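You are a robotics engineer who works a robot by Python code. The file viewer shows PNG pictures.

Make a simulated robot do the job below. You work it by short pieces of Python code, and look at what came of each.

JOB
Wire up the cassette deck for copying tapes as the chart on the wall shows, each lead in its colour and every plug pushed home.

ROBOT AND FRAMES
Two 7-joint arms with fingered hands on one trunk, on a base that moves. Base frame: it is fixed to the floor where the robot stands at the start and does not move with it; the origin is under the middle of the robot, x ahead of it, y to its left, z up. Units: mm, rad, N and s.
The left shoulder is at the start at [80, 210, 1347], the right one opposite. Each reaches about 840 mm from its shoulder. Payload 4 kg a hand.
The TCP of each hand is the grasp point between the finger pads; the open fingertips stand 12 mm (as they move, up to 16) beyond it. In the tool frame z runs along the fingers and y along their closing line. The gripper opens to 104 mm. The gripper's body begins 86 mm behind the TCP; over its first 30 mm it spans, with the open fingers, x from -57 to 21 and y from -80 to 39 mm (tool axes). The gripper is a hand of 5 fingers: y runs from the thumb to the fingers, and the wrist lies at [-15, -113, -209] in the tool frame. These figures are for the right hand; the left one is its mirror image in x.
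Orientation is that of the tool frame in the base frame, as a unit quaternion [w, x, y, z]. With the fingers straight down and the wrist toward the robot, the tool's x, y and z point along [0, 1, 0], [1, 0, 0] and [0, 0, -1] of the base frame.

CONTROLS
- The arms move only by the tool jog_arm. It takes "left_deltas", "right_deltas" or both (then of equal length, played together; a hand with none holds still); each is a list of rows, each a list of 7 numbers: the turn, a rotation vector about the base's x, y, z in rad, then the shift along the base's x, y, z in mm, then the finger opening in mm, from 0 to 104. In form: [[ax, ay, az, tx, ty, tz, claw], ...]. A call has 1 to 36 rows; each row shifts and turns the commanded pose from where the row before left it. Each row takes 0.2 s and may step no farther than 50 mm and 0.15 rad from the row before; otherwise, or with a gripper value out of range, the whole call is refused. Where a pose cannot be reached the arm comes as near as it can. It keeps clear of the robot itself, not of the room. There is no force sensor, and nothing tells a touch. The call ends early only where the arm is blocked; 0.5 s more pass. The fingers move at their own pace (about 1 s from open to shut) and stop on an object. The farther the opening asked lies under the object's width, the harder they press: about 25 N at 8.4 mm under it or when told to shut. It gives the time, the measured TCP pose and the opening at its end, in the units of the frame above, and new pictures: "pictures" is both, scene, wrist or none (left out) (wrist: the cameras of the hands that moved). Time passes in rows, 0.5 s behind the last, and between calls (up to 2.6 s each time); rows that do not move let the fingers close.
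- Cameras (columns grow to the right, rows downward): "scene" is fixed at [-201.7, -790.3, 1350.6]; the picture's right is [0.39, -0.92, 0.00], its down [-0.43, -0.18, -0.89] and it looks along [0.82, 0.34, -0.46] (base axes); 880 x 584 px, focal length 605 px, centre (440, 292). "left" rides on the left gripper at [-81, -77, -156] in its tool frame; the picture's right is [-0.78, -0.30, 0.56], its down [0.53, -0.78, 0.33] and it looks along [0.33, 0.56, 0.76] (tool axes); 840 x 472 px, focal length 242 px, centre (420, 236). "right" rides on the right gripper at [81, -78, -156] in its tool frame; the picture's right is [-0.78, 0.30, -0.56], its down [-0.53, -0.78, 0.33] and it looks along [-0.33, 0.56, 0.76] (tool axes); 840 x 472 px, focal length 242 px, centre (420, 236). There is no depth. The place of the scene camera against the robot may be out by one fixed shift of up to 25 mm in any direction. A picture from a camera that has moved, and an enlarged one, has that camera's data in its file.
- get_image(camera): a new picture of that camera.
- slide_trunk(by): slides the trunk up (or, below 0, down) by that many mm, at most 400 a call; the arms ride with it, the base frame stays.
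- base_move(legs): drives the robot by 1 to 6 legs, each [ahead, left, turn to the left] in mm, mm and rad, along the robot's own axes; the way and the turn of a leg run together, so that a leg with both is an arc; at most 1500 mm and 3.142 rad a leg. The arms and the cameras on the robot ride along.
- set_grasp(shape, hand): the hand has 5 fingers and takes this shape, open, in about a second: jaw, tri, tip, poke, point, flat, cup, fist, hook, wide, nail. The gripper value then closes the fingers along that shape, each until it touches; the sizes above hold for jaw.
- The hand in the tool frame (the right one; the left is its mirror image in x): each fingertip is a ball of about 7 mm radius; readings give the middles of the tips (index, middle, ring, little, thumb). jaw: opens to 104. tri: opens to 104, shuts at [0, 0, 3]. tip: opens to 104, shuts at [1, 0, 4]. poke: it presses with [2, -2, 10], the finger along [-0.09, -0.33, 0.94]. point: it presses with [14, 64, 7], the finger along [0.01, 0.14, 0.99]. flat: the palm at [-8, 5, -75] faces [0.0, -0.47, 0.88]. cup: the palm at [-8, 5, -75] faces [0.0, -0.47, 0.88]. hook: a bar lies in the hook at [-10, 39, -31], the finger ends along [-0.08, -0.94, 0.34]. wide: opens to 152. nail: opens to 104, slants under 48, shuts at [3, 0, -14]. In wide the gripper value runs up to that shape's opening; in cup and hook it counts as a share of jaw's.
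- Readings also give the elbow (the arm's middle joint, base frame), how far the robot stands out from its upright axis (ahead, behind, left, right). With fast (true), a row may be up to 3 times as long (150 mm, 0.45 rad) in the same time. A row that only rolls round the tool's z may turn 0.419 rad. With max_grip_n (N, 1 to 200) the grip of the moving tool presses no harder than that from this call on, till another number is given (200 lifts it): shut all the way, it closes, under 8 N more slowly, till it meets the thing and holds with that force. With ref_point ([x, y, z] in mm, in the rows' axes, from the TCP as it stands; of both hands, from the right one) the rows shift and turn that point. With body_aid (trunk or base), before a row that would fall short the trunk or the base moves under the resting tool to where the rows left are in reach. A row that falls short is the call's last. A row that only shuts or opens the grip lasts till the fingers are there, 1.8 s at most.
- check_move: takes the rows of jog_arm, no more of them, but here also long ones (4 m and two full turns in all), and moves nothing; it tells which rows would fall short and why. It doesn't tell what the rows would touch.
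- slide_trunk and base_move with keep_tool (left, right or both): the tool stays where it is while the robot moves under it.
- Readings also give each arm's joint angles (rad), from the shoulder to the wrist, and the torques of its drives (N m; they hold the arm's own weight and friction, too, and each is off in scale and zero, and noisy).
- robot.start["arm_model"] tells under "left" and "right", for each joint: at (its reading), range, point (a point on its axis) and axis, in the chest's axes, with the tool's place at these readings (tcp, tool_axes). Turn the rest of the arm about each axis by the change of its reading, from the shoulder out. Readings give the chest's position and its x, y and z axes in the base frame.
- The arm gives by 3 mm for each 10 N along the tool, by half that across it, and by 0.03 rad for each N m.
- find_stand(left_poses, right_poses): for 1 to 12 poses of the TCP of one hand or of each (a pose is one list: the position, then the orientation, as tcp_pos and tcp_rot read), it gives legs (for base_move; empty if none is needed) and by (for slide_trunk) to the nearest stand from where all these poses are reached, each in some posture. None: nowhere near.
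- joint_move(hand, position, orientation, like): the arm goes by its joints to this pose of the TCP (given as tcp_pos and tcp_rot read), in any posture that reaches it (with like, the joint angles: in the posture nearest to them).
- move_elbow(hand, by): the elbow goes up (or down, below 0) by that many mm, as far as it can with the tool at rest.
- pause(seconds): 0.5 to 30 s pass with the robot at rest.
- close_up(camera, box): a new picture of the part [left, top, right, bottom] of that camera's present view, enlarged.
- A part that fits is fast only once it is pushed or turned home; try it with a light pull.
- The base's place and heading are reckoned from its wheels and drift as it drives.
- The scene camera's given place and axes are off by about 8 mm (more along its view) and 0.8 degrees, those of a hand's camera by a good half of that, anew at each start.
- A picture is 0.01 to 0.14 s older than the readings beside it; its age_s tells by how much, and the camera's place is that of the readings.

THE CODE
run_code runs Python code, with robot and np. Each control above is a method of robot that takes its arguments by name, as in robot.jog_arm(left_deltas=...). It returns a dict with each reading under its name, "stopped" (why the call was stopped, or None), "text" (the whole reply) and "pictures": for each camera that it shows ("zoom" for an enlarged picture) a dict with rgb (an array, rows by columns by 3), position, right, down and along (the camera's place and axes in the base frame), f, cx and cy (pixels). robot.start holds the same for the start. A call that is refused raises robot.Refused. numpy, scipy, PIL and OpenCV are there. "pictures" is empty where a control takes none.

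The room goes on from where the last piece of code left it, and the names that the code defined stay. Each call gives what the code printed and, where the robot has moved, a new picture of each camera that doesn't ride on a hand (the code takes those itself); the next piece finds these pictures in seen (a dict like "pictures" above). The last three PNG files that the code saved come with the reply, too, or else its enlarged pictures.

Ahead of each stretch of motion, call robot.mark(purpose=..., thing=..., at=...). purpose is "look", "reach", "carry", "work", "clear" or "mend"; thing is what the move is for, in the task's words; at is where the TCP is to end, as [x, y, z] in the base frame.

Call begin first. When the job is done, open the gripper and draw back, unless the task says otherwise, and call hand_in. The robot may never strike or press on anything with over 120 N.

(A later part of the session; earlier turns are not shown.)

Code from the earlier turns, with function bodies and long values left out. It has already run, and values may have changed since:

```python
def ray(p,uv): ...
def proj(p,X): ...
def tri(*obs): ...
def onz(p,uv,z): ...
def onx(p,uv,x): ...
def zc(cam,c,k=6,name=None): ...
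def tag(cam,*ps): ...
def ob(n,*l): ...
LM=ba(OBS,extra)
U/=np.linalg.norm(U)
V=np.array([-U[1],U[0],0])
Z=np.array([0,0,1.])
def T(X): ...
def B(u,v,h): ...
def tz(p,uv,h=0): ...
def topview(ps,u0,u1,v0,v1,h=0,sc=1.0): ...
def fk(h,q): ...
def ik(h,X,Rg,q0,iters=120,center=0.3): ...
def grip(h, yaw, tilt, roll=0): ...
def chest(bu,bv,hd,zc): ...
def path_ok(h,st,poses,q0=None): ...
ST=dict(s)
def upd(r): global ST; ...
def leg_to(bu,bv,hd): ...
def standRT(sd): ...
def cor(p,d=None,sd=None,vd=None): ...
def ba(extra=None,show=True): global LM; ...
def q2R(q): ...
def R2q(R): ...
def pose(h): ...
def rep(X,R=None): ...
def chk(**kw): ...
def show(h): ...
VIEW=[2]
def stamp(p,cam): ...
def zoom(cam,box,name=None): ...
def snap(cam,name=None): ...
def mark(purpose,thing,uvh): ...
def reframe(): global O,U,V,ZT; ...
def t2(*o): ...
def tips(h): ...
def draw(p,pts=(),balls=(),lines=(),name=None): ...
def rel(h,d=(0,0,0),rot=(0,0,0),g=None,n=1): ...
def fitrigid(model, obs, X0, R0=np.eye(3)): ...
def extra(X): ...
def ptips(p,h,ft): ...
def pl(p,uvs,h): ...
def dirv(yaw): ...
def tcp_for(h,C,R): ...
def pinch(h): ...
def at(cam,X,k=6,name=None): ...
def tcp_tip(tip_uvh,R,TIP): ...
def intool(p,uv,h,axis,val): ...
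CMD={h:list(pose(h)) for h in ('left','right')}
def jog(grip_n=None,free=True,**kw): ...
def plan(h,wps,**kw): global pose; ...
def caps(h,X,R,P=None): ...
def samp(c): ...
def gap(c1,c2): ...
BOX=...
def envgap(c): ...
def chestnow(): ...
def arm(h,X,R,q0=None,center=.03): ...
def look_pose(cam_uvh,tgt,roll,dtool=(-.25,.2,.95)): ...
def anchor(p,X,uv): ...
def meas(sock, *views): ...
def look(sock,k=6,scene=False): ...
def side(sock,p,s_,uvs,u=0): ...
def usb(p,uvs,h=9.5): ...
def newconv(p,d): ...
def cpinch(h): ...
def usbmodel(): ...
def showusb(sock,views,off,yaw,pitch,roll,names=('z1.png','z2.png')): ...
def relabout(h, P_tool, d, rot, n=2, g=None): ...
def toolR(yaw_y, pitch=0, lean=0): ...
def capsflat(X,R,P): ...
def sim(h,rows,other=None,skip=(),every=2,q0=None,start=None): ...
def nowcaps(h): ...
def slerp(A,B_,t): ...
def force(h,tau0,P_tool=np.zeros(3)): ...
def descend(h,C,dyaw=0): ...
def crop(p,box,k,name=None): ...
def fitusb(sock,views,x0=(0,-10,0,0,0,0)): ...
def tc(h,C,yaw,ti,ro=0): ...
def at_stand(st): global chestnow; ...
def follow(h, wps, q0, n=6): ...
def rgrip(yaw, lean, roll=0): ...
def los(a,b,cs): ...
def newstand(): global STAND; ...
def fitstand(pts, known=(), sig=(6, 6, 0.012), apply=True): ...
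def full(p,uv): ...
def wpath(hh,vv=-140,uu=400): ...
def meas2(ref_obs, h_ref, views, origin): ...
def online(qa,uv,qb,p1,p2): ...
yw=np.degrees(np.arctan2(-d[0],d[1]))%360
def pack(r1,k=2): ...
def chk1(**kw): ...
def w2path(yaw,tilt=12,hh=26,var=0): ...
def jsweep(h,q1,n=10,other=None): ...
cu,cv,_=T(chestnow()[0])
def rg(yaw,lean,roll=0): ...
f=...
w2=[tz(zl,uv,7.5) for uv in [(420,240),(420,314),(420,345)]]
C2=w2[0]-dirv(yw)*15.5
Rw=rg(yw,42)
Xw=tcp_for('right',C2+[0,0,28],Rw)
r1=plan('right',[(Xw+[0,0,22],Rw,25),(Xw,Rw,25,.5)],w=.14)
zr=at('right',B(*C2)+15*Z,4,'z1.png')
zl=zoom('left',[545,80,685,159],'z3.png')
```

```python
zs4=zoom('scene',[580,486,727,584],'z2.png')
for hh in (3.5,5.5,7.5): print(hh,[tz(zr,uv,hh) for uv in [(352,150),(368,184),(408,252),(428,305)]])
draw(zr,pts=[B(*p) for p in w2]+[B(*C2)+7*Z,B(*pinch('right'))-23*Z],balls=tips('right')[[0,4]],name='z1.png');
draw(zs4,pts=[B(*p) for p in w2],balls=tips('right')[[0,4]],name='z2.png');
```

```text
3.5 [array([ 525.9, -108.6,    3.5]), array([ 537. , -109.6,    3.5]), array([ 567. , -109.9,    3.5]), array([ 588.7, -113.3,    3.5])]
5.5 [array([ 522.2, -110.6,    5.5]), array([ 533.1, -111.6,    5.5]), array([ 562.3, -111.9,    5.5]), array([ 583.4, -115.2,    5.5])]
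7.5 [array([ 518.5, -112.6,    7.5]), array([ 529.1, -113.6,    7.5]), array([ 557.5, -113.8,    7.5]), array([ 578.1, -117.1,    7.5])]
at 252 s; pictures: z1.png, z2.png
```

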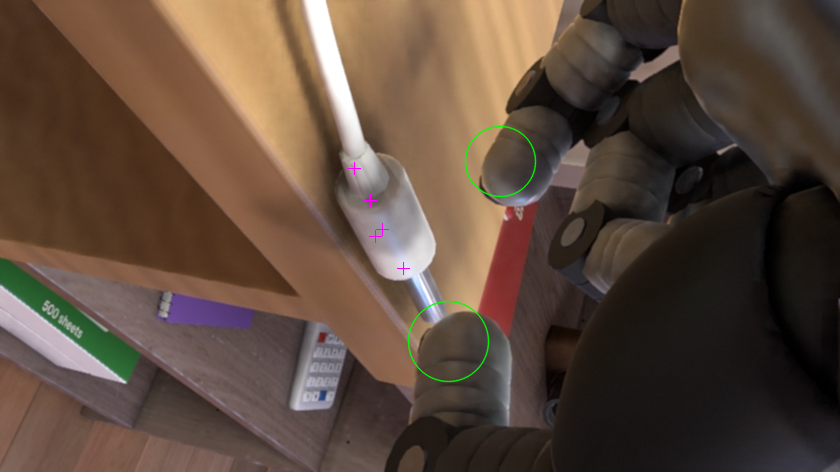

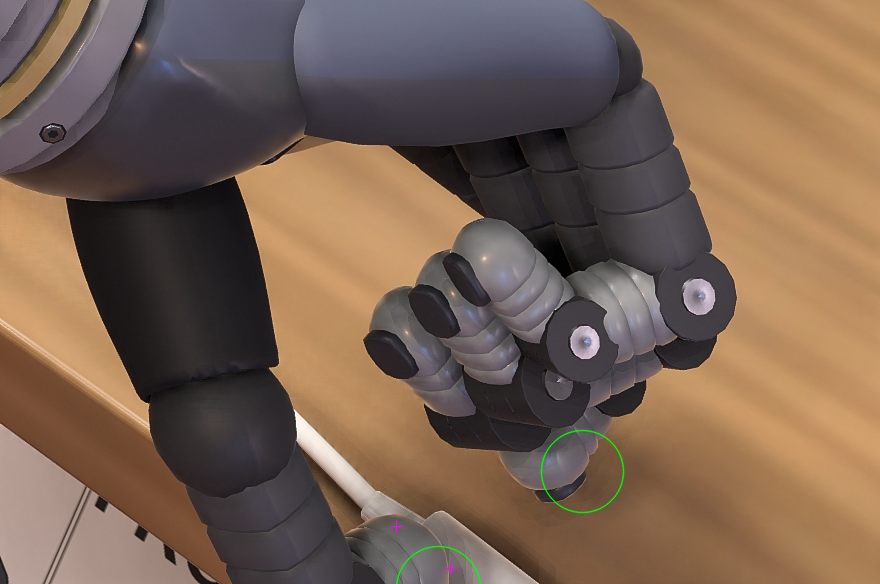

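```python
tau0=np.array(ST['right_joint torques'])
C2=np.array([543.,-111.5,3.])
jog(right=descend('right',C2+[0,.5,0]),free=False);VIEW[0]+=1
print(pinch('right'),force('right',tau0),ST['right_fingertips'])
zr=at('right',B(*C2)+3*Z,5,'z1.png');zs4=zoom('scene',[580,486,727,584],'z2.png')
```

```text
right tcp [ 552.3 -110.6   -6. ] w 24.9 q [-1.24, -0.69, 0.92, 1.82, -0.42, -1.14, 0.5] elbow [ 521.5 -487.9  198.9]
  err [0.4 0.7 1.7] [ 0.1  0.1 -0.1] tau [-0.17, -3.25, 0.91, 2.26, 0.19, 0.16, 0.14] t 253.2
[ 543.4 -110.3    4.7] [-1.4 -1.6 -6.1] [[1.9, 18.8, -13.7], [-8.0, -4.0, -47.3], [-24.8, -7.3, -56.3], [-36.8, -8.4, -62.8], [2.3, -19.8, -15.3]]
at 253 s; pictures: scene, z1.png, z2.png
```

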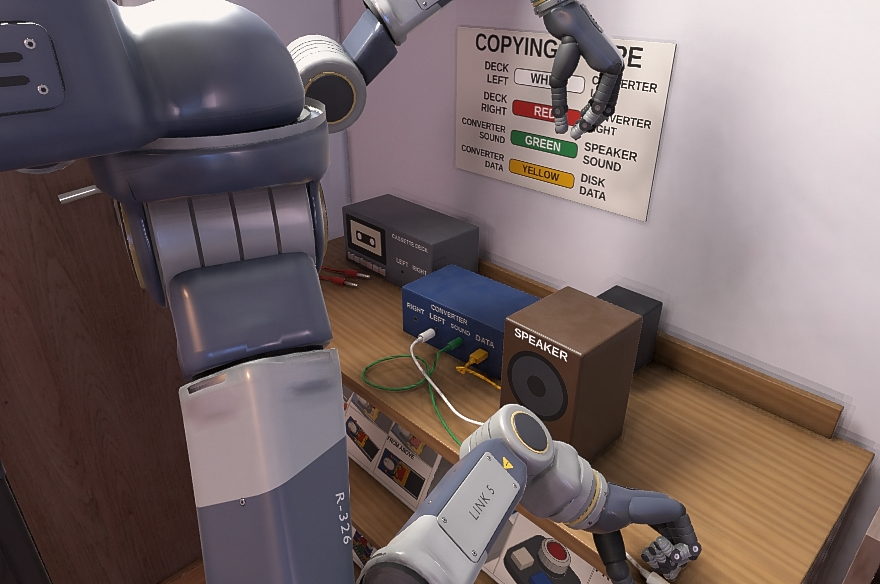

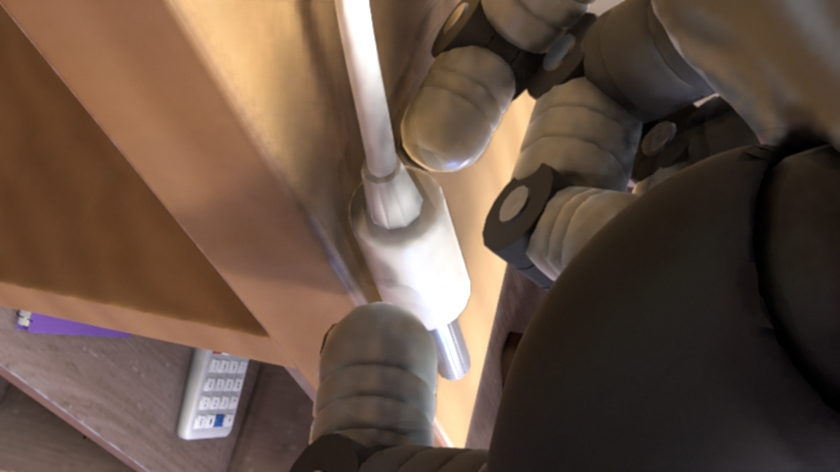

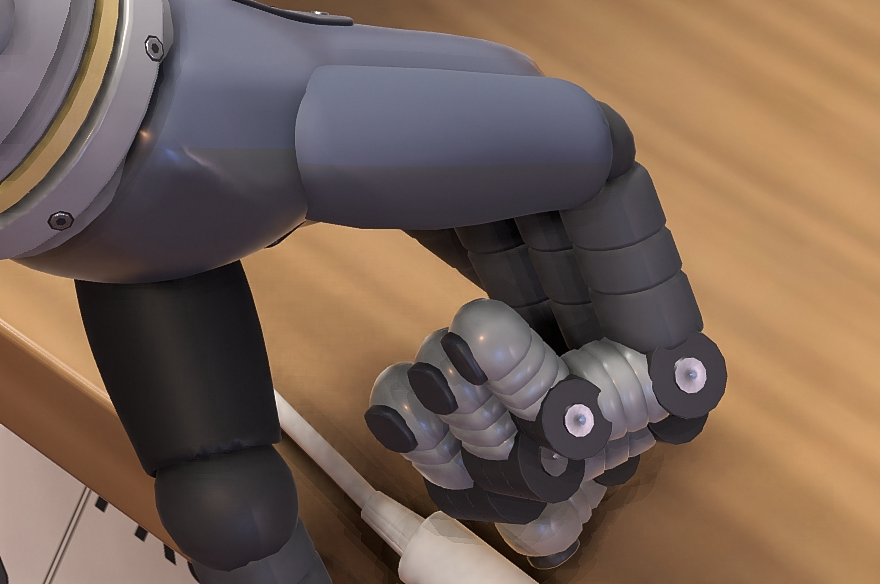

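```python
print(tz(zs4,(538,530),9.3),tz(zs4,(425,548),7.5),tz(zs4,(370,502),7.5))
jog(right=rel('right',g=0),grip_n=8,free=False)
print(ST['right_fingertips'],force('right',tau0))
zr=at('right',B(*pinch('right')),5,'z1.png')
if ST['right_gripper_width']>6:
    mark('carry','white lead',(-146,100,25))
    jog(right=rel('right',[-1,8,5])+rel('right',[-2,12,7])+rel('right',[-2,10,8]));VIEW[0]+=1
    print(pinch('right'),ST['right_fingertips'])
    zr=at('right',B(*pinch('right')),5,'z2.png');zs4=zoom('scene',[580,470,751,584],'z3.png')
```

```text
[539.6 -98.8   9.3] [ 527.4 -114.8    7.5] [ 516.1 -113.4    7.5]
right tcp [ 552.2 -108.8   -4.1] w 12.2 q [-1.25, -0.68, 0.92, 1.82, -0.43, -1.14, 0.5] elbow [ 516.5 -487.6  195. ]
  err [0.2 2.5 3.6] [ 0.3 -0.3 -0.1] tau [0.16, -4.1, 0.28, 1.29, 0.94, -0.49, 0.07] t 254.7
[[3.6, 10.9, -12.9], [-8.0, -4.0, -47.3], [-24.8, -7.3, -56.3], [-36.8, -8.4, -62.8], [2.6, -16.2, -15.1]] [-1.5 -5.2 -7.8]
right tcp [545.2 -81.5  14.3] w 8.2 q [-1.38, -0.61, 1.09, 1.81, -0.37, -1.2, 0.38] elbow [ 510.7 -459.2  184. ]
  err [-1.8 -0.1  2. ] [-0.1 -0.1 -0.2] tau [-0.26, -4.42, 2.77, 4.12, -1.1, 0.28, 0.08] t 255.9
[536.2 -81.   25. ] [[3.9, 11.1, -13.3], [-7.9, -3.7, -55.7], [-24.8, -5.4, -62.2], [-36.3, -6.4, -68.4], [2.8, -14.0, -15.4]]
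at 256 s; pictures: scene, z1.png, z2.png, z3.png
```

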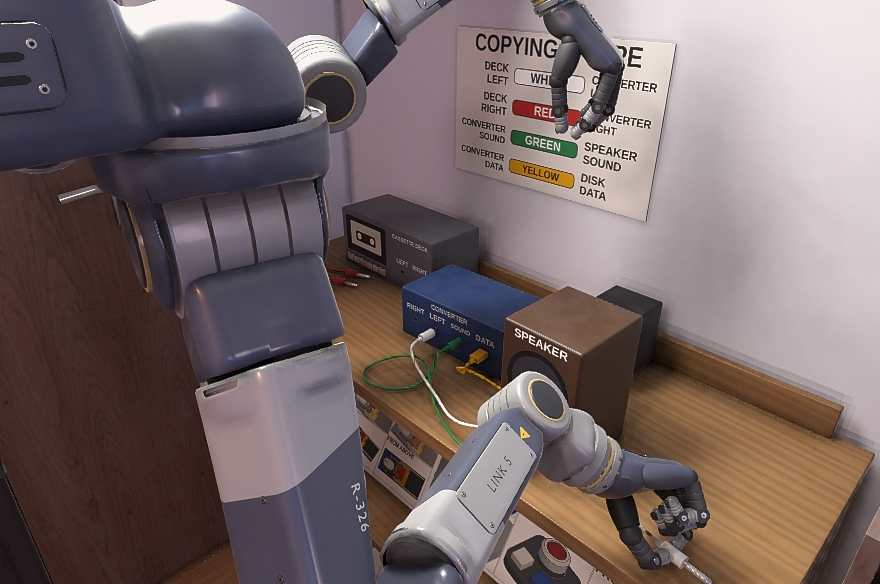

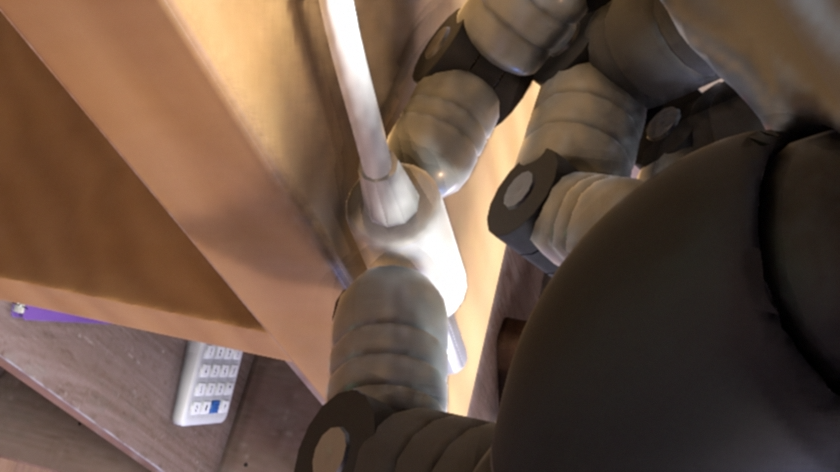

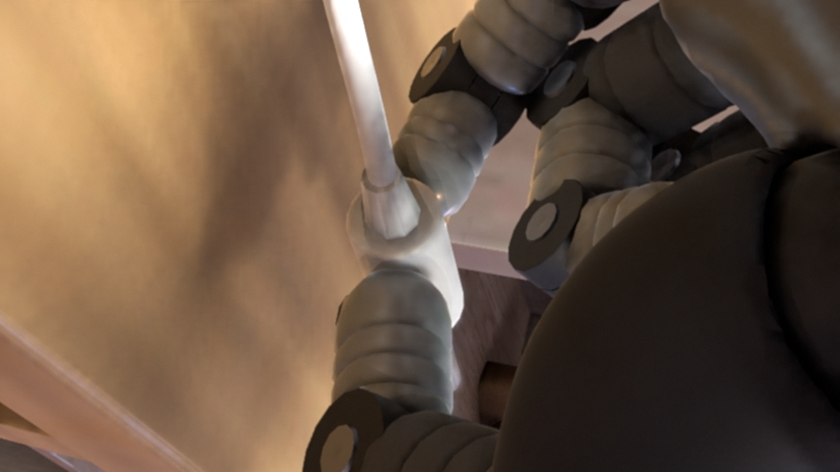

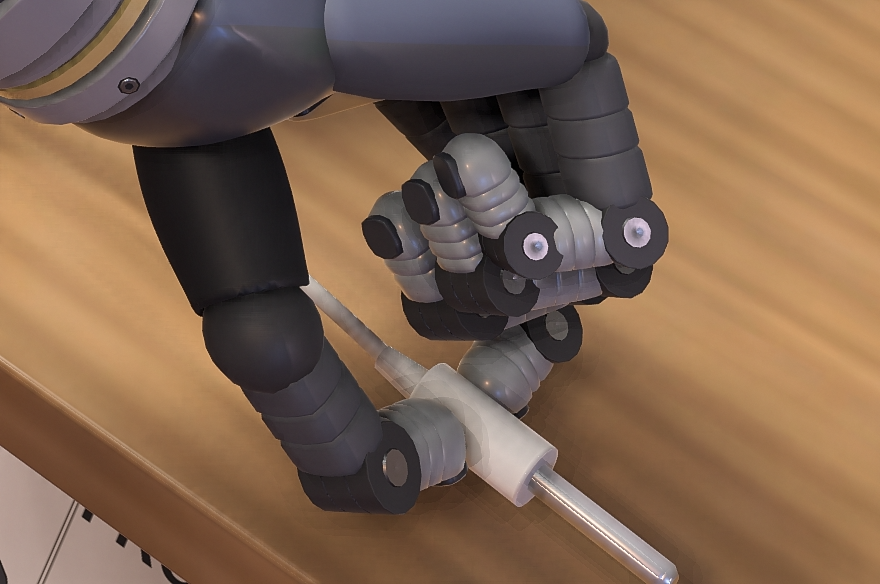

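```python
r1=plan('right',[(tcp_for('right',(520,-85,70),rg(272,42)),rg(272,42),None,.7),(tcp_for('right',(430,-128,135),rg(300,42)),rg(300,42),None),(tcp_for('right',(300,-135,140),rg(335,42)),rg(335,42),None),(tcp_for('right',(165,-105,115),rg(358,42)),rg(358,42),None)],v=38,w=.13)
sim('right',r1,[nowcaps('left')]);chk1(right=r1);print(len(r1))
jog(right=r1,grip_n=13);VIEW[0]+=1
print(pinch('right'),ST['right_fingertips'])
zr=at('right',B(*pinch('right')),4,'z1.png');l=snap('left','l.png');zl=at('left',B(*pinch('right'))+25*V,6,'z2.png')
```

```text
gaps {'table': 13, 'spk': 19} other 178 margin 0.14 q [-1.33, -0.25, 0.86, 2.15, 0.41, -1.06, -1.22] elbow [ 426.3 -449.7  134.4]
every row is in reach
16
right tcp [163.3 -96.5 107.3] w 7.5 q [-1.74, -0.46, 1.09, 2.16, 0.39, -0.97, -0.93] elbow [ 475.5 -401.2  159.1]
  err [-1.7 -0.5  3. ] [-0.1  0.1  0.1] tau [0.05, -1.83, 1.68, 5.02, 0.05, 1.07, 0.11] t 259.6
[ 163.3 -105.5  118. ] [[4.5, 10.7, -13.4], [-8.3, -1.9, -58.7], [-24.8, -3.4, -65.9], [-36.7, -5.0, -70.9], [1.9, -14.7, -14.7]]
at 260 s; pictures: scene, z1.png, l.png, z2.png
```

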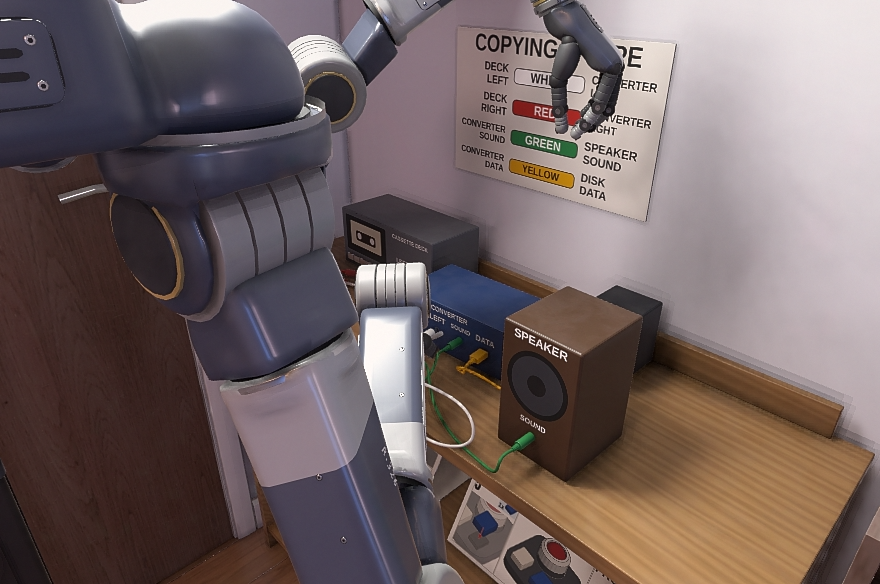

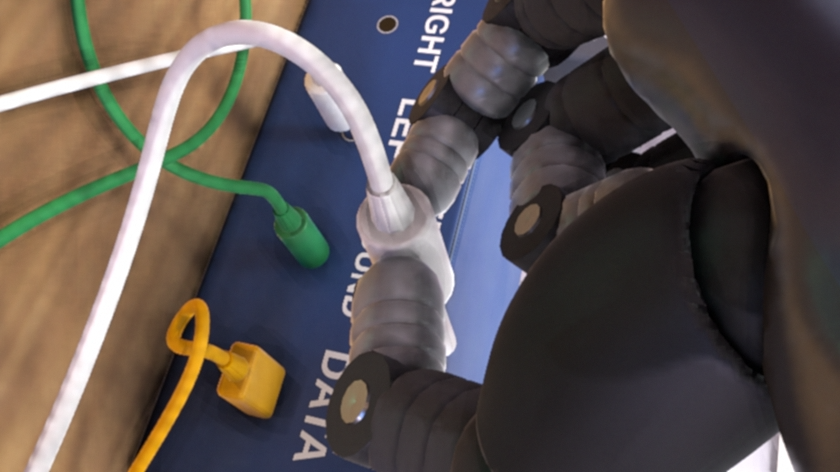

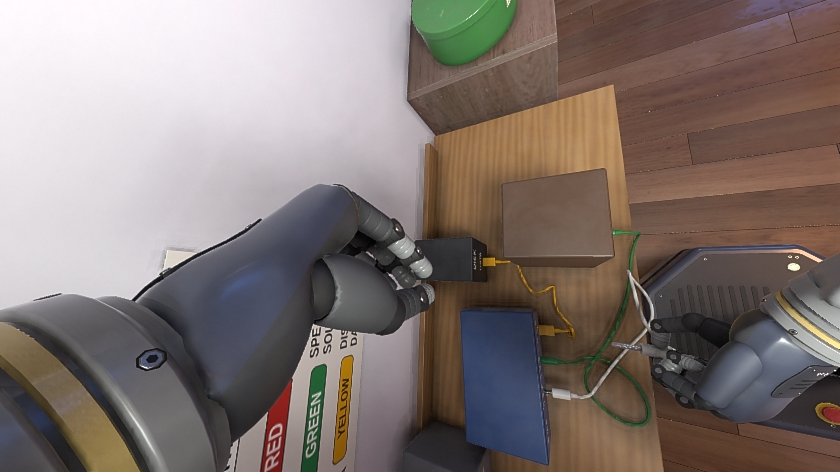

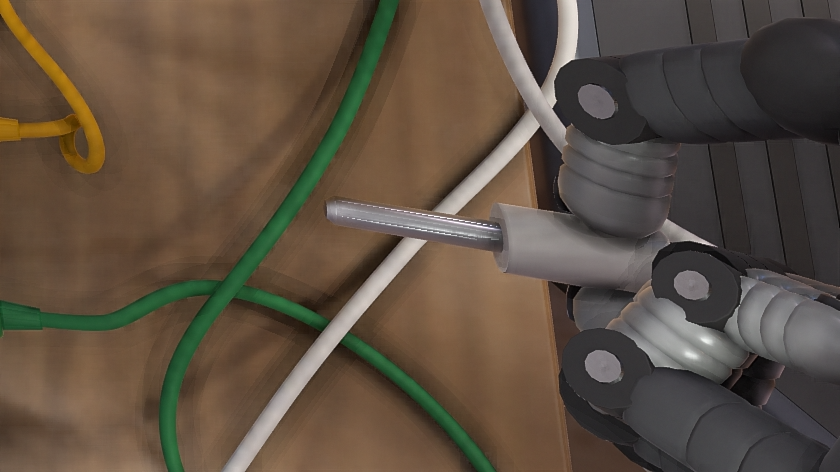

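```python
X,R=pose('right')
Y,e=tri((cor(zr),(391,216)),(cor(zl),(655,262)));print('rear',R.T@(Y-X),e)
upd(robot.base_move(legs=[[0,225,0]]));newstand()
print(T(chestnow()[0]));show('right');show('left')
zr=zoom('right',[0,0,840,472],'r.png');l=snap('left','l.png');zs=zoom('scene',[330,190,560,342],'z1.png')
```

```text
rear [ 10.2  -2.6 -20.9] [1.2, 1.2]
[ -84.  -498.6  423.1]
right tcp [ -55.6 -100.5  106.4] w 7.5 q [-1.74, -0.46, 1.09, 2.16, 0.39, -0.97, -0.93] elbow [ 258.7 -409.8  157.3]
left tcp [ 22.   85.9 384.4] w 2.2 q [-0.43, 1.69, -0.23, 0.46, 0.48, -1.72, -0.44] elbow [-184.6 -147.2  440.1]
at 262 s; pictures: scene, r.png, l.png, z1.png
```

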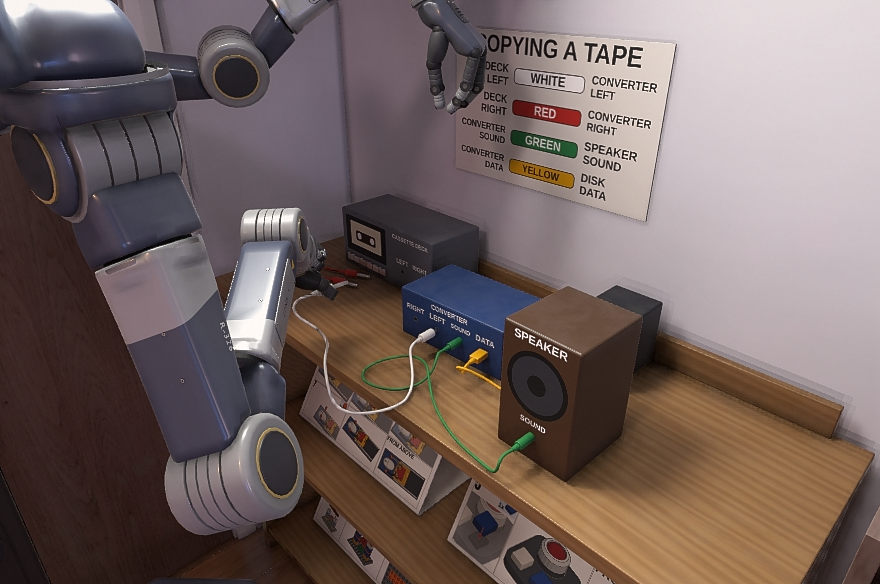

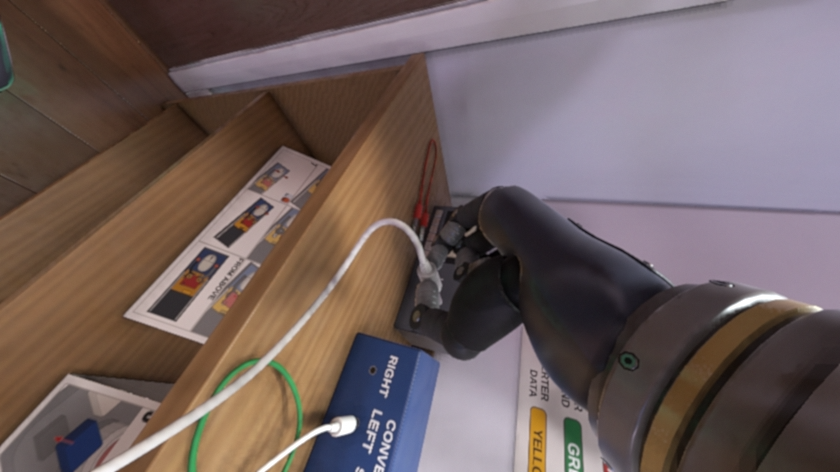

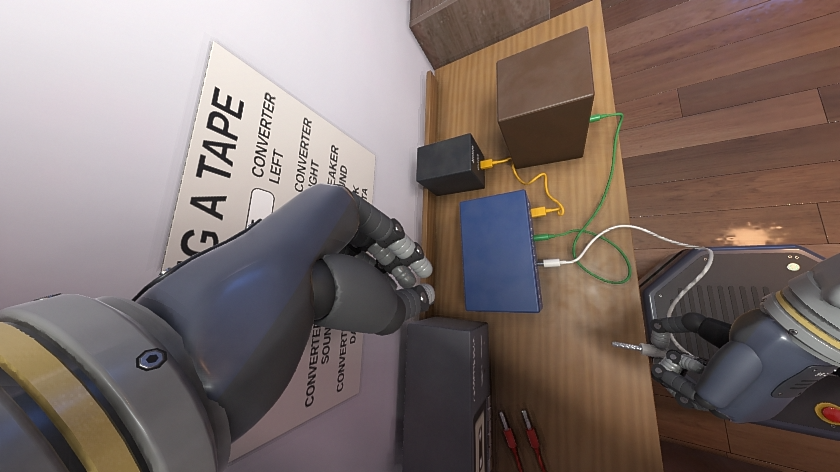

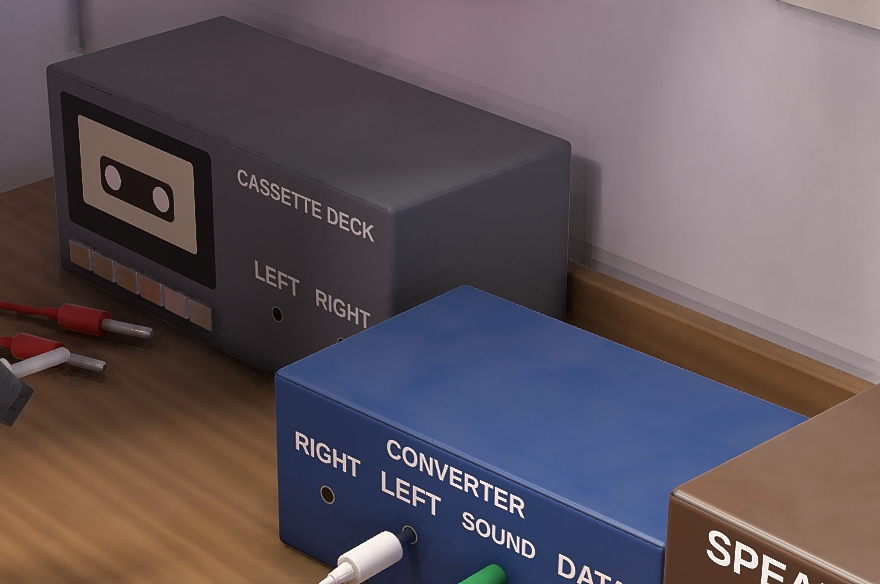

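```python
zl=zoom('left',[430,290,700,442],'z1.png');zr2=zoom('right',[300,230,520,440],'z2.png');zs2=zoom('scene',[300,230,447,328],'z3.png')
```

```text
at 262 s; pictures: z1.png, z2.png, z3.png
```

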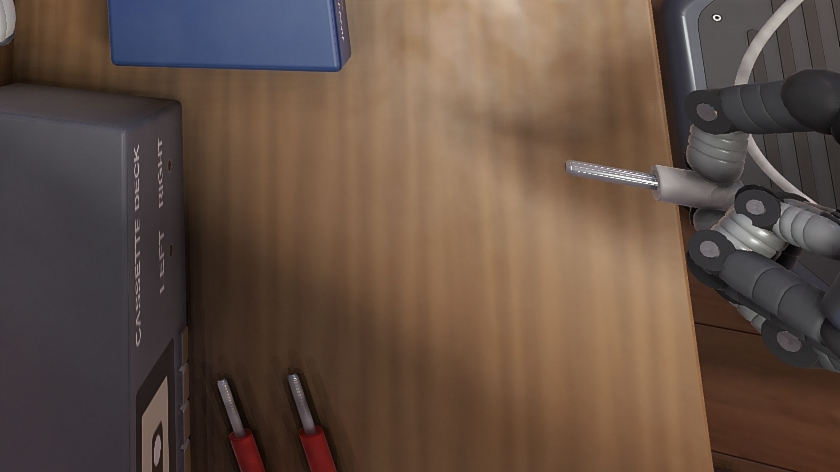

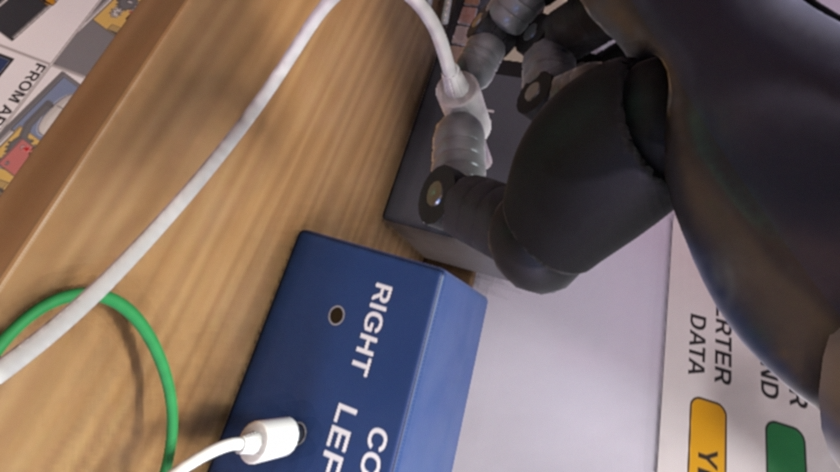

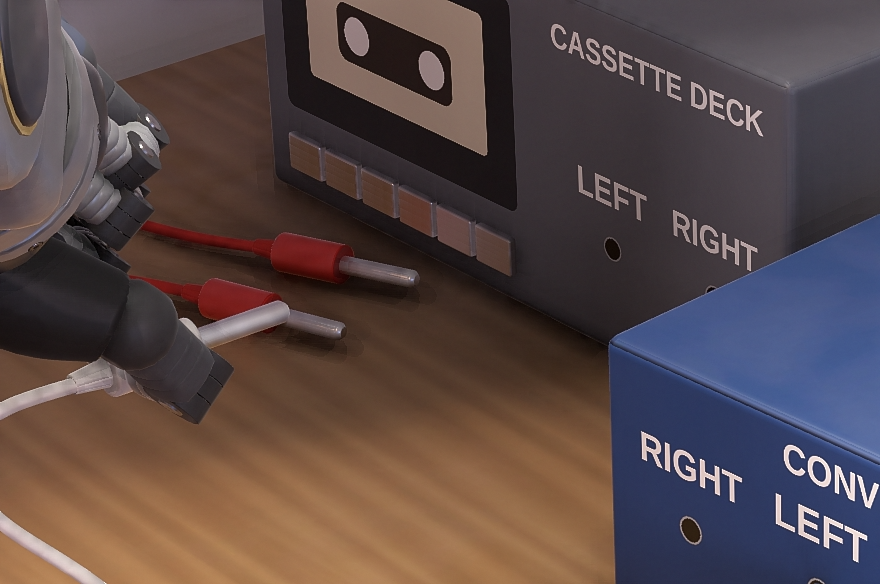

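```python
F=fitstand({'dL':[(zs2,(613,249)),(zl,(171,250))],'cR':[(zs2,(691,530)),(zr2,(336,316))],'r1':[(zs2,(417,279)),(zl,(222,379))],'r2':[(zs2,(345,332)),(zl,(293,374))],
 'cT':[(zs2,(609,343)),(zl,(340,71)),(zr2,(443,270))],'dT':[(zs2,(789,87)),(zl,(125,129))],'cB':[(zs,(466,284)),(zl,(111,66)),(zr2,(488,297))]})
X,R=pose('right')
A=[tri(*[(cor(p),u) for p,u in o_]) for o_ in [((zs2,(288,309)),(zl,(566,166))),((zs2,(72,384)),(zr2,(452,75))),((zs2,(108,374)),(zr2,(459,92)),(zl,(735,196)))]]
for a_ in A: print(T(a_[0]),R.T@(a_[0]-X),a_[1])
d=T(A[0][0])-T(A[1][0]);print(np.linalg.norm(d),'yaw',np.degrees(np.arctan2(-d[0],d[1])),'pitch',np.degrees(np.arcsin(d[2]/np.linalg.norm(d))))
print('hand yaw/lean',np.degrees(np.arctan2(R[:,1]@V,R[:,1]@U))%360-180,np.degrees(np.arccos(-R[2,2])))
```

```text
SD [ 2.8 -5.7] -0.6010647502898563 was [-5.5 -8.9] -0.16692590543076746 res [0.  0.  0.4 0.3 0.1 0.1 0.6 0.3 0.4 0.7 0.9 0.6 0.5 0.4 0.9 0.5]
dL [-147.   132.    39.1]
cR [ 8.5 26.8 39.2]
r1 [-225.5  109.8    7.5]
r2 [-212.4   68.5    6.4]
cT [-26.4  28.1  86.1]
dT [-63.8 134.1 122.4]
cB [-34.2 154.5  87. ]
[-56.2 -60.2 116.1] [-31.5  -4.1  15.3] [0.1, 0.1]
[ -56. -129.  118.] [ 18.3  -7.4 -32.1] [0.1, 0.1]
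[ -59.4 -114.3  115.4] [  9.2  -3.4 -20.4] [1.7, 1.5, 0.9]
68.82701420660192 yaw 0.1607135873820722 pitch -1.5813835109733823
hand yaw/lean -2.62427094265999 41.91610735294709
at 262 s; pictures: none, as the robot has not moved
```

```python
LM['dL']=B(-146.7,131.7,39.6);LM['cR']=B(8.5,26.8,39.8);BOX['conv']=(-34,192,27,165,0,88);BOX['deck']=(-338,-63,131,260,0,122)
TIP=R.T@(A[0][0]-X)
Ri=rg(-2.6,40.5);Xi=tcp_tip(T(LM['dL'])+[0,-14,0],Ri,TIP);print(Xi)
r1=plan('right',[((-125,-30,85),Ri,None),(Xi+[0,-25,6],Ri,None),(Xi,Ri,None,.5)],v=38)
sim('right',r1,[nowcaps('left')]);chk1(right=r1+rel('right',[0,45,0]))
jog(right=r1);VIEW[0]+=1
a=at('right',LM['dL']-12*V,6,'z1.png');b=at('left',LM['dL']-25*V,6,'z2.png');c=at('scene',LM['dL']-25*V,6,'z3.png')
```

```text
[-152.3   84.    30.7]
gaps {'table': 17, 'deck': 7, 'conv': 43} other 135 margin 0.47 q [-0.99, 0.58, 0.96, 1.27, 0.22, -0.97, -1.88] elbow [ -23.8 -343.5  165.9]
every row is in reach
right tcp [-152.8   84.7   30.1] w 7.7 q [-1.07, 0.63, 1.09, 1.28, 0.17, -0.98, -1.94] elbow [ -44.  -350.1  172.3]
  err [-0.4  0.7 -0.7] [-0.  -0.1 -0.1] tau [-0.81, 10.64, -2.61, 4.74, 0.86, 0.59, 0.05] t 264.3
at 264 s; pictures: scene, z1.png, z2.png, z3.png
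```

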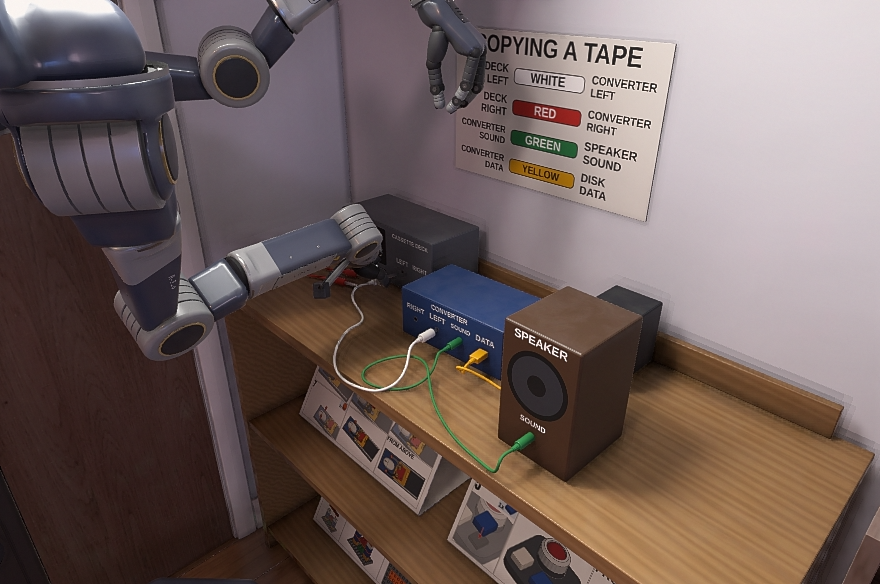

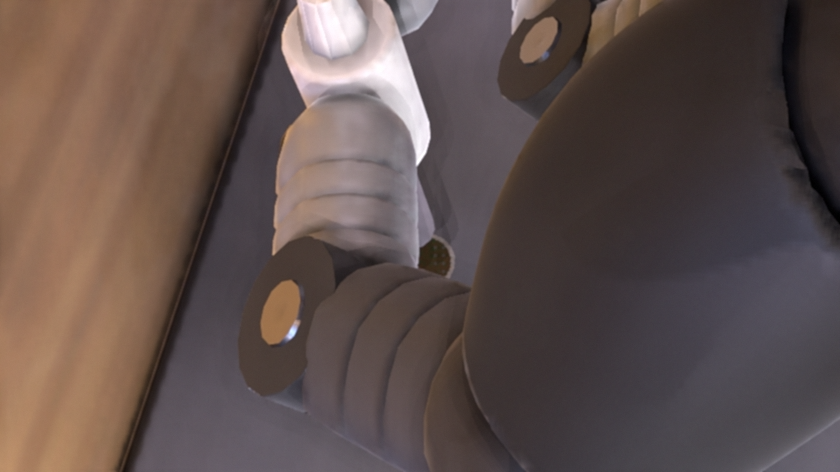

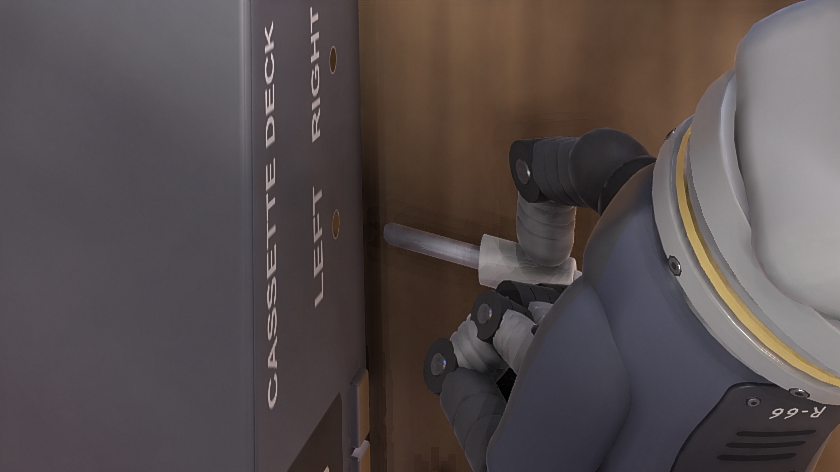

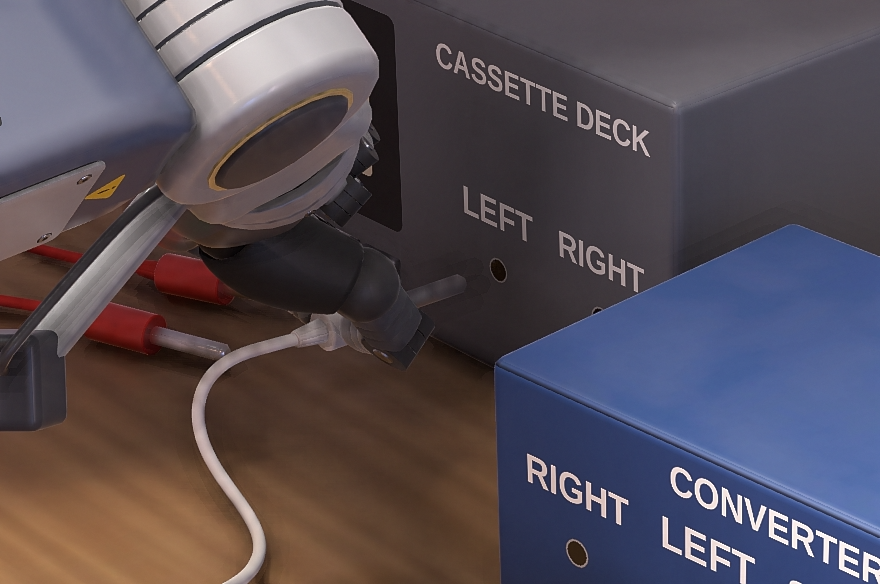

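```python
qb,s1=anchor(b,LM['dL'],(336,224));qc,s2=anchor(c,LM['dL'],(498,270));print(s1,s2)
Yt,e=tri((qb,(384,232)),(qc,(466,281)));print('tip',T(Yt)-T(LM['dL']),e)
Yr=online(qc,(298,337),qb,(384,232),(480,256.5));print('relief end',T(Yr)-T(LM['dL']))
d=T(Yt)-T(Yr);print(np.linalg.norm(d),'yaw',np.degrees(np.arctan2(-d[0],d[1])),'pitch',np.degrees(np.arcsin(d[2]/np.linalg.norm(d))))
X,R=pose('right');print(R.T@(Yt-X),R.T@(Yr-X),ST['right_fingertips'])
for n,uv in (('little PIP',(424,365)),('little DIP',(472,316))): print(n,[tz(b,uv,hh)-T(LM['dL']) for hh in (80,95)])
```

```text
1.9 0.3
tip [  1.3 -15.3   1.5] [0.4, 0.4]
relief end [ -1.8 -81.1   2.8]
65.95479587389781 yaw -2.6199811396782757 pitch -1.0939637627258048
[-31.5  -5.8  12.4] [ 17.8  -5.9 -31.3] [[3.7, 9.8, -12.2], [-8.3, -1.9, -58.7], [-24.8, -3.4, -65.9], [-36.7, -5.0, -70.9], [1.9, -14.7, -14.7]]
little PIP [array([-20.9, -33.8,  40.4]), array([-15.1, -37. ,  55.4])]
little DIP [array([ -5.3, -47.3,  40.4]), array([  0. , -50.1,  55.4])]
at 264 s; pictures: none, as the robot has not moved
```

```python
TIP=R.T@(Yt-X)
mark('work','white lead',T(CMD['right'][0])+[0,34,0])
jog(right=relabout('right',TIP,[-1.3,12.3,-1.4],(1,0,2.6),n=2),free=False);VIEW[0]+=1
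b=at('left',LM['dL']-25*V,6,'z2.png');c=at('scene',LM['dL']-25*V,6,'z3.png')
```

```text
right tcp [-151.9   96.3   26.3] w 7.2 q [-0.99, 0.65, 1.06, 1.22, 0.22, -0.99, -2.04] elbow [ -37.7 -337.7  181.2]
  err [ 0.3 -0.1 -2.3] [-0.1  0.2  0.1] tau [-0.3, 11.81, -2.64, 4.36, 0.9, 0.33, 0.02] t 265.1
at 265 s; pictures: scene, z2.png, z3.png
```

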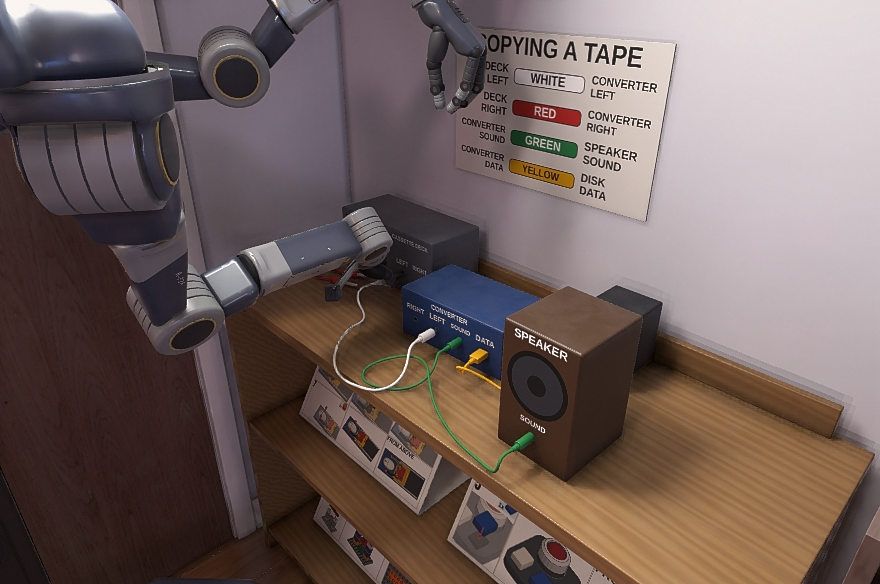

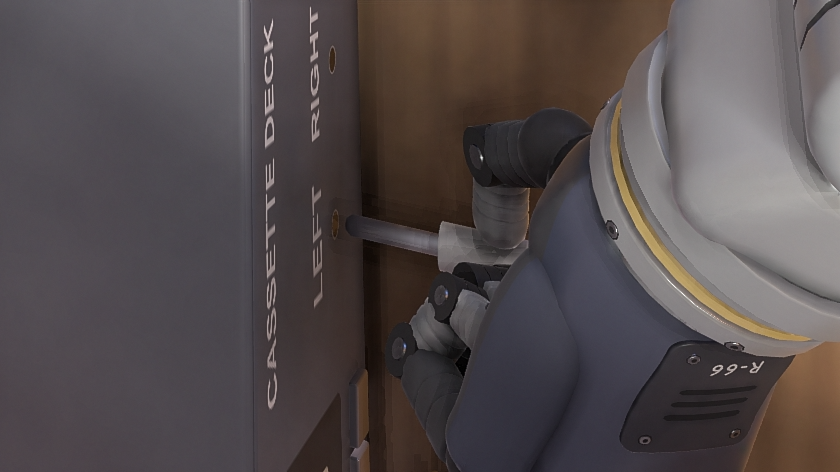

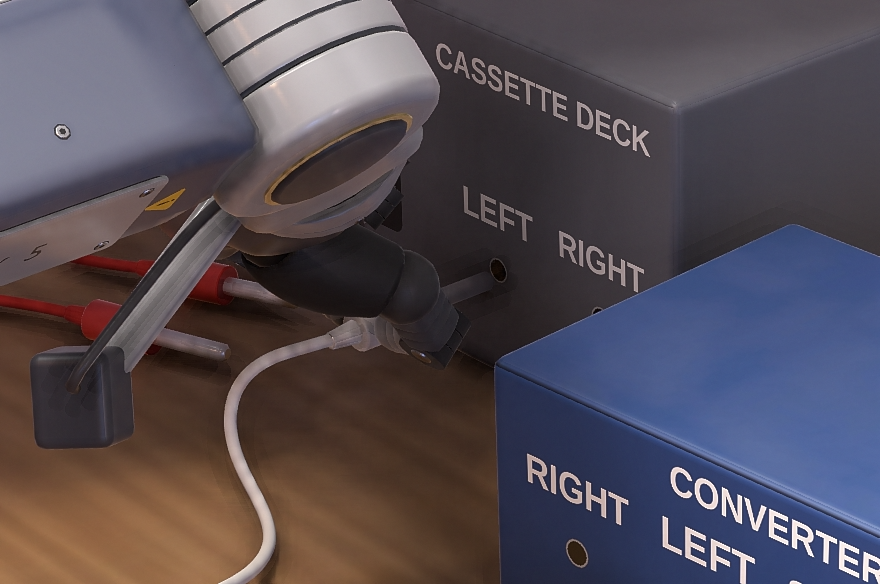

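```python
qb,s1=anchor(b,LM['dL'],(336,224));qc,s2=anchor(c,LM['dL'],(498,270))
Yt=online(qb,(346,224.5),qc,(331,340),(480,283));print('tip',T(Yt)-T(LM['dL']))
Yr=online(qc,(329,341),qb,(346,224.5),(440,244));print('relief end',T(Yr)-T(LM['dL']))
d=T(Yt)-T(Yr);print(np.linalg.norm(d),'yaw',np.degrees(np.arctan2(-d[0],d[1])),'pitch',np.degrees(np.arcsin(d[2]/np.linalg.norm(d))))
X,R=pose('right');print('kin',T(X+R@TIP)-T(LM['dL']))
cc=crop(c,(420,230,540,330),7,'z3.png')
```

```text
tip [-0.3 -2.6 -2.4]
relief end [ -0.4 -70.1  -1.9]
67.53764335482728 yaw -0.06293113836306008 pitch -0.3632537911602924
kin [ 0.6 -3.5 -1.8]
at 265 s; pictures: z3.png
```

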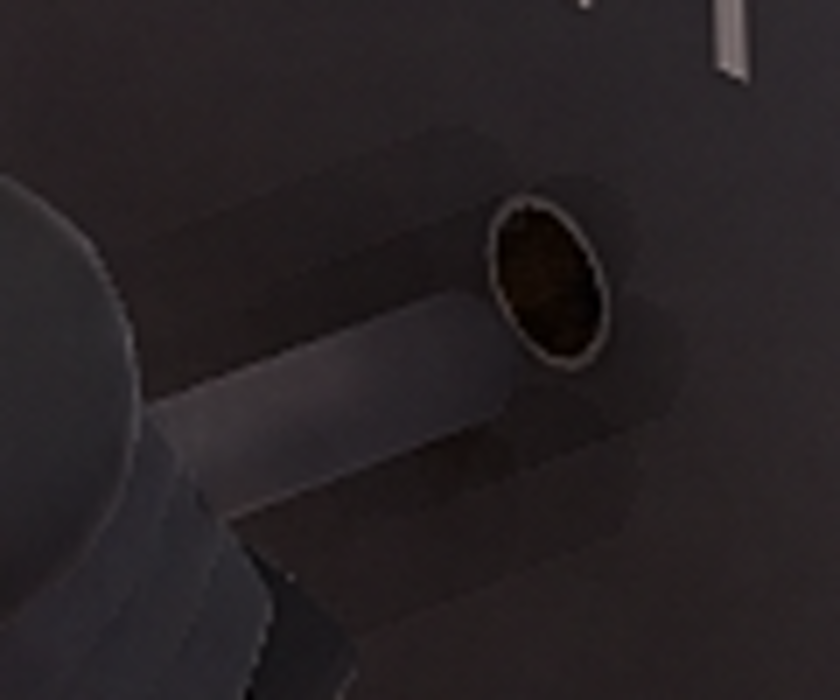

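```python
jog(right=rel('right',[0,1,2.2]),free=False)
X,R=pose('right');o_=T(X+R@TIP)-T(LM['dL'])+[-.5,.5,-.3];print('kin',o_)
tau0=np.array(ST['right_joint torques'])
if np.hypot(o_[0],o_[2])<1.6:
    jog(right=rel('right',[-o_[0]*.7,3,-o_[2]*.7])+rel('right',[0,7,0]),free=False);print(force('right',tau0))
VIEW[0]+=1
b=at('left',LM['dL']-25*V,6,'z2.png');c=at('scene',LM['dL']-25*V,6,'z3.png')
```

```text
right tcp [-152.    97.7   30.6] w 7.2 q [-0.99, 0.66, 1.06, 1.22, 0.22, -1.0, -2.03] elbow [ -41.2 -337.4  178. ]
  err [ 0.3  0.3 -0.2] [-0.   0.3  0.1] tau [-0.17, 11.87, -2.59, 4.18, 0.74, 0.38, 0.1] t 265.6
kin [ 0.  -1.6  2.2]
at 266 s; pictures: scene, z2.png, z3.png
```

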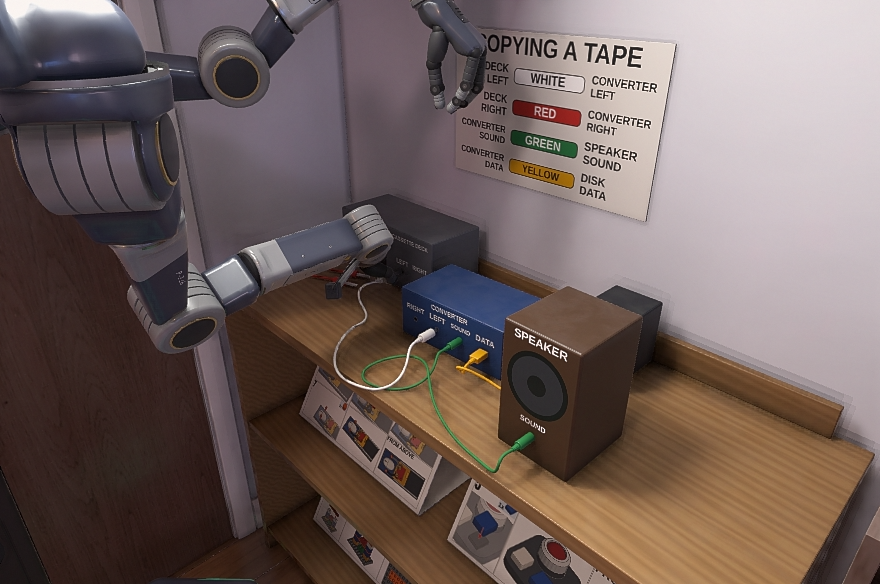

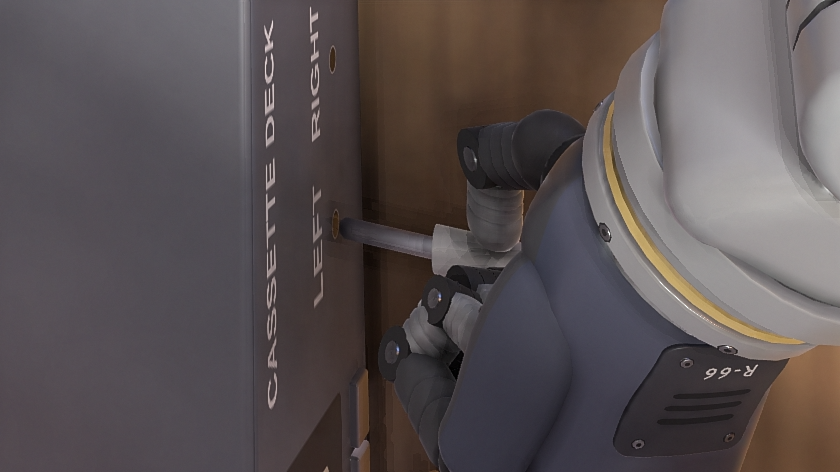

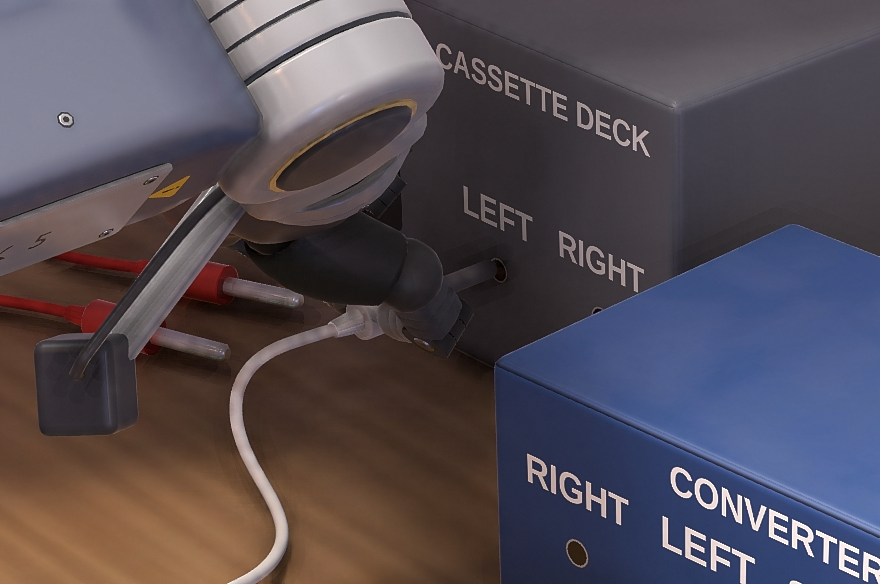

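```python
jog(right=rel('right',[0,1,-1.5])+rel('right',[0,3,0])+rel('right',[0,5,0]),free=False);print(force('right',tau0),ST['right_fingertips'])
X,R=pose('right');print('kin',T(X+R@TIP)-T(LM['dL']))
VIEW[0]+=1
b=at('left',LM['dL']-25*V,6,'z2.png');c=at('scene',LM['dL']-25*V,6,'z3.png')
```

```text
right tcp [-152.2  107.6   29. ] w 7.2 q [-0.96, 0.69, 1.08, 1.18, 0.2, -0.99, -2.07] elbow [ -46.3 -329.6  187.4]
  err [ 0.1  1.2 -0.3] [ 0.2 -0.1  0.2] tau [0.01, 12.45, -2.74, 4.18, 0.73, 0.37, 0.08] t 266.8
[-0.2  0.3  0.3] [[3.7, 9.8, -12.2], [-8.3, -1.9, -58.7], [-24.8, -3.4, -65.9], [-36.7, -5.0, -70.9], [1.9, -14.7, -14.7]]
kin [0.2 7.8 1.1]
at 267 s; pictures: scene, z2.png, z3.png
```

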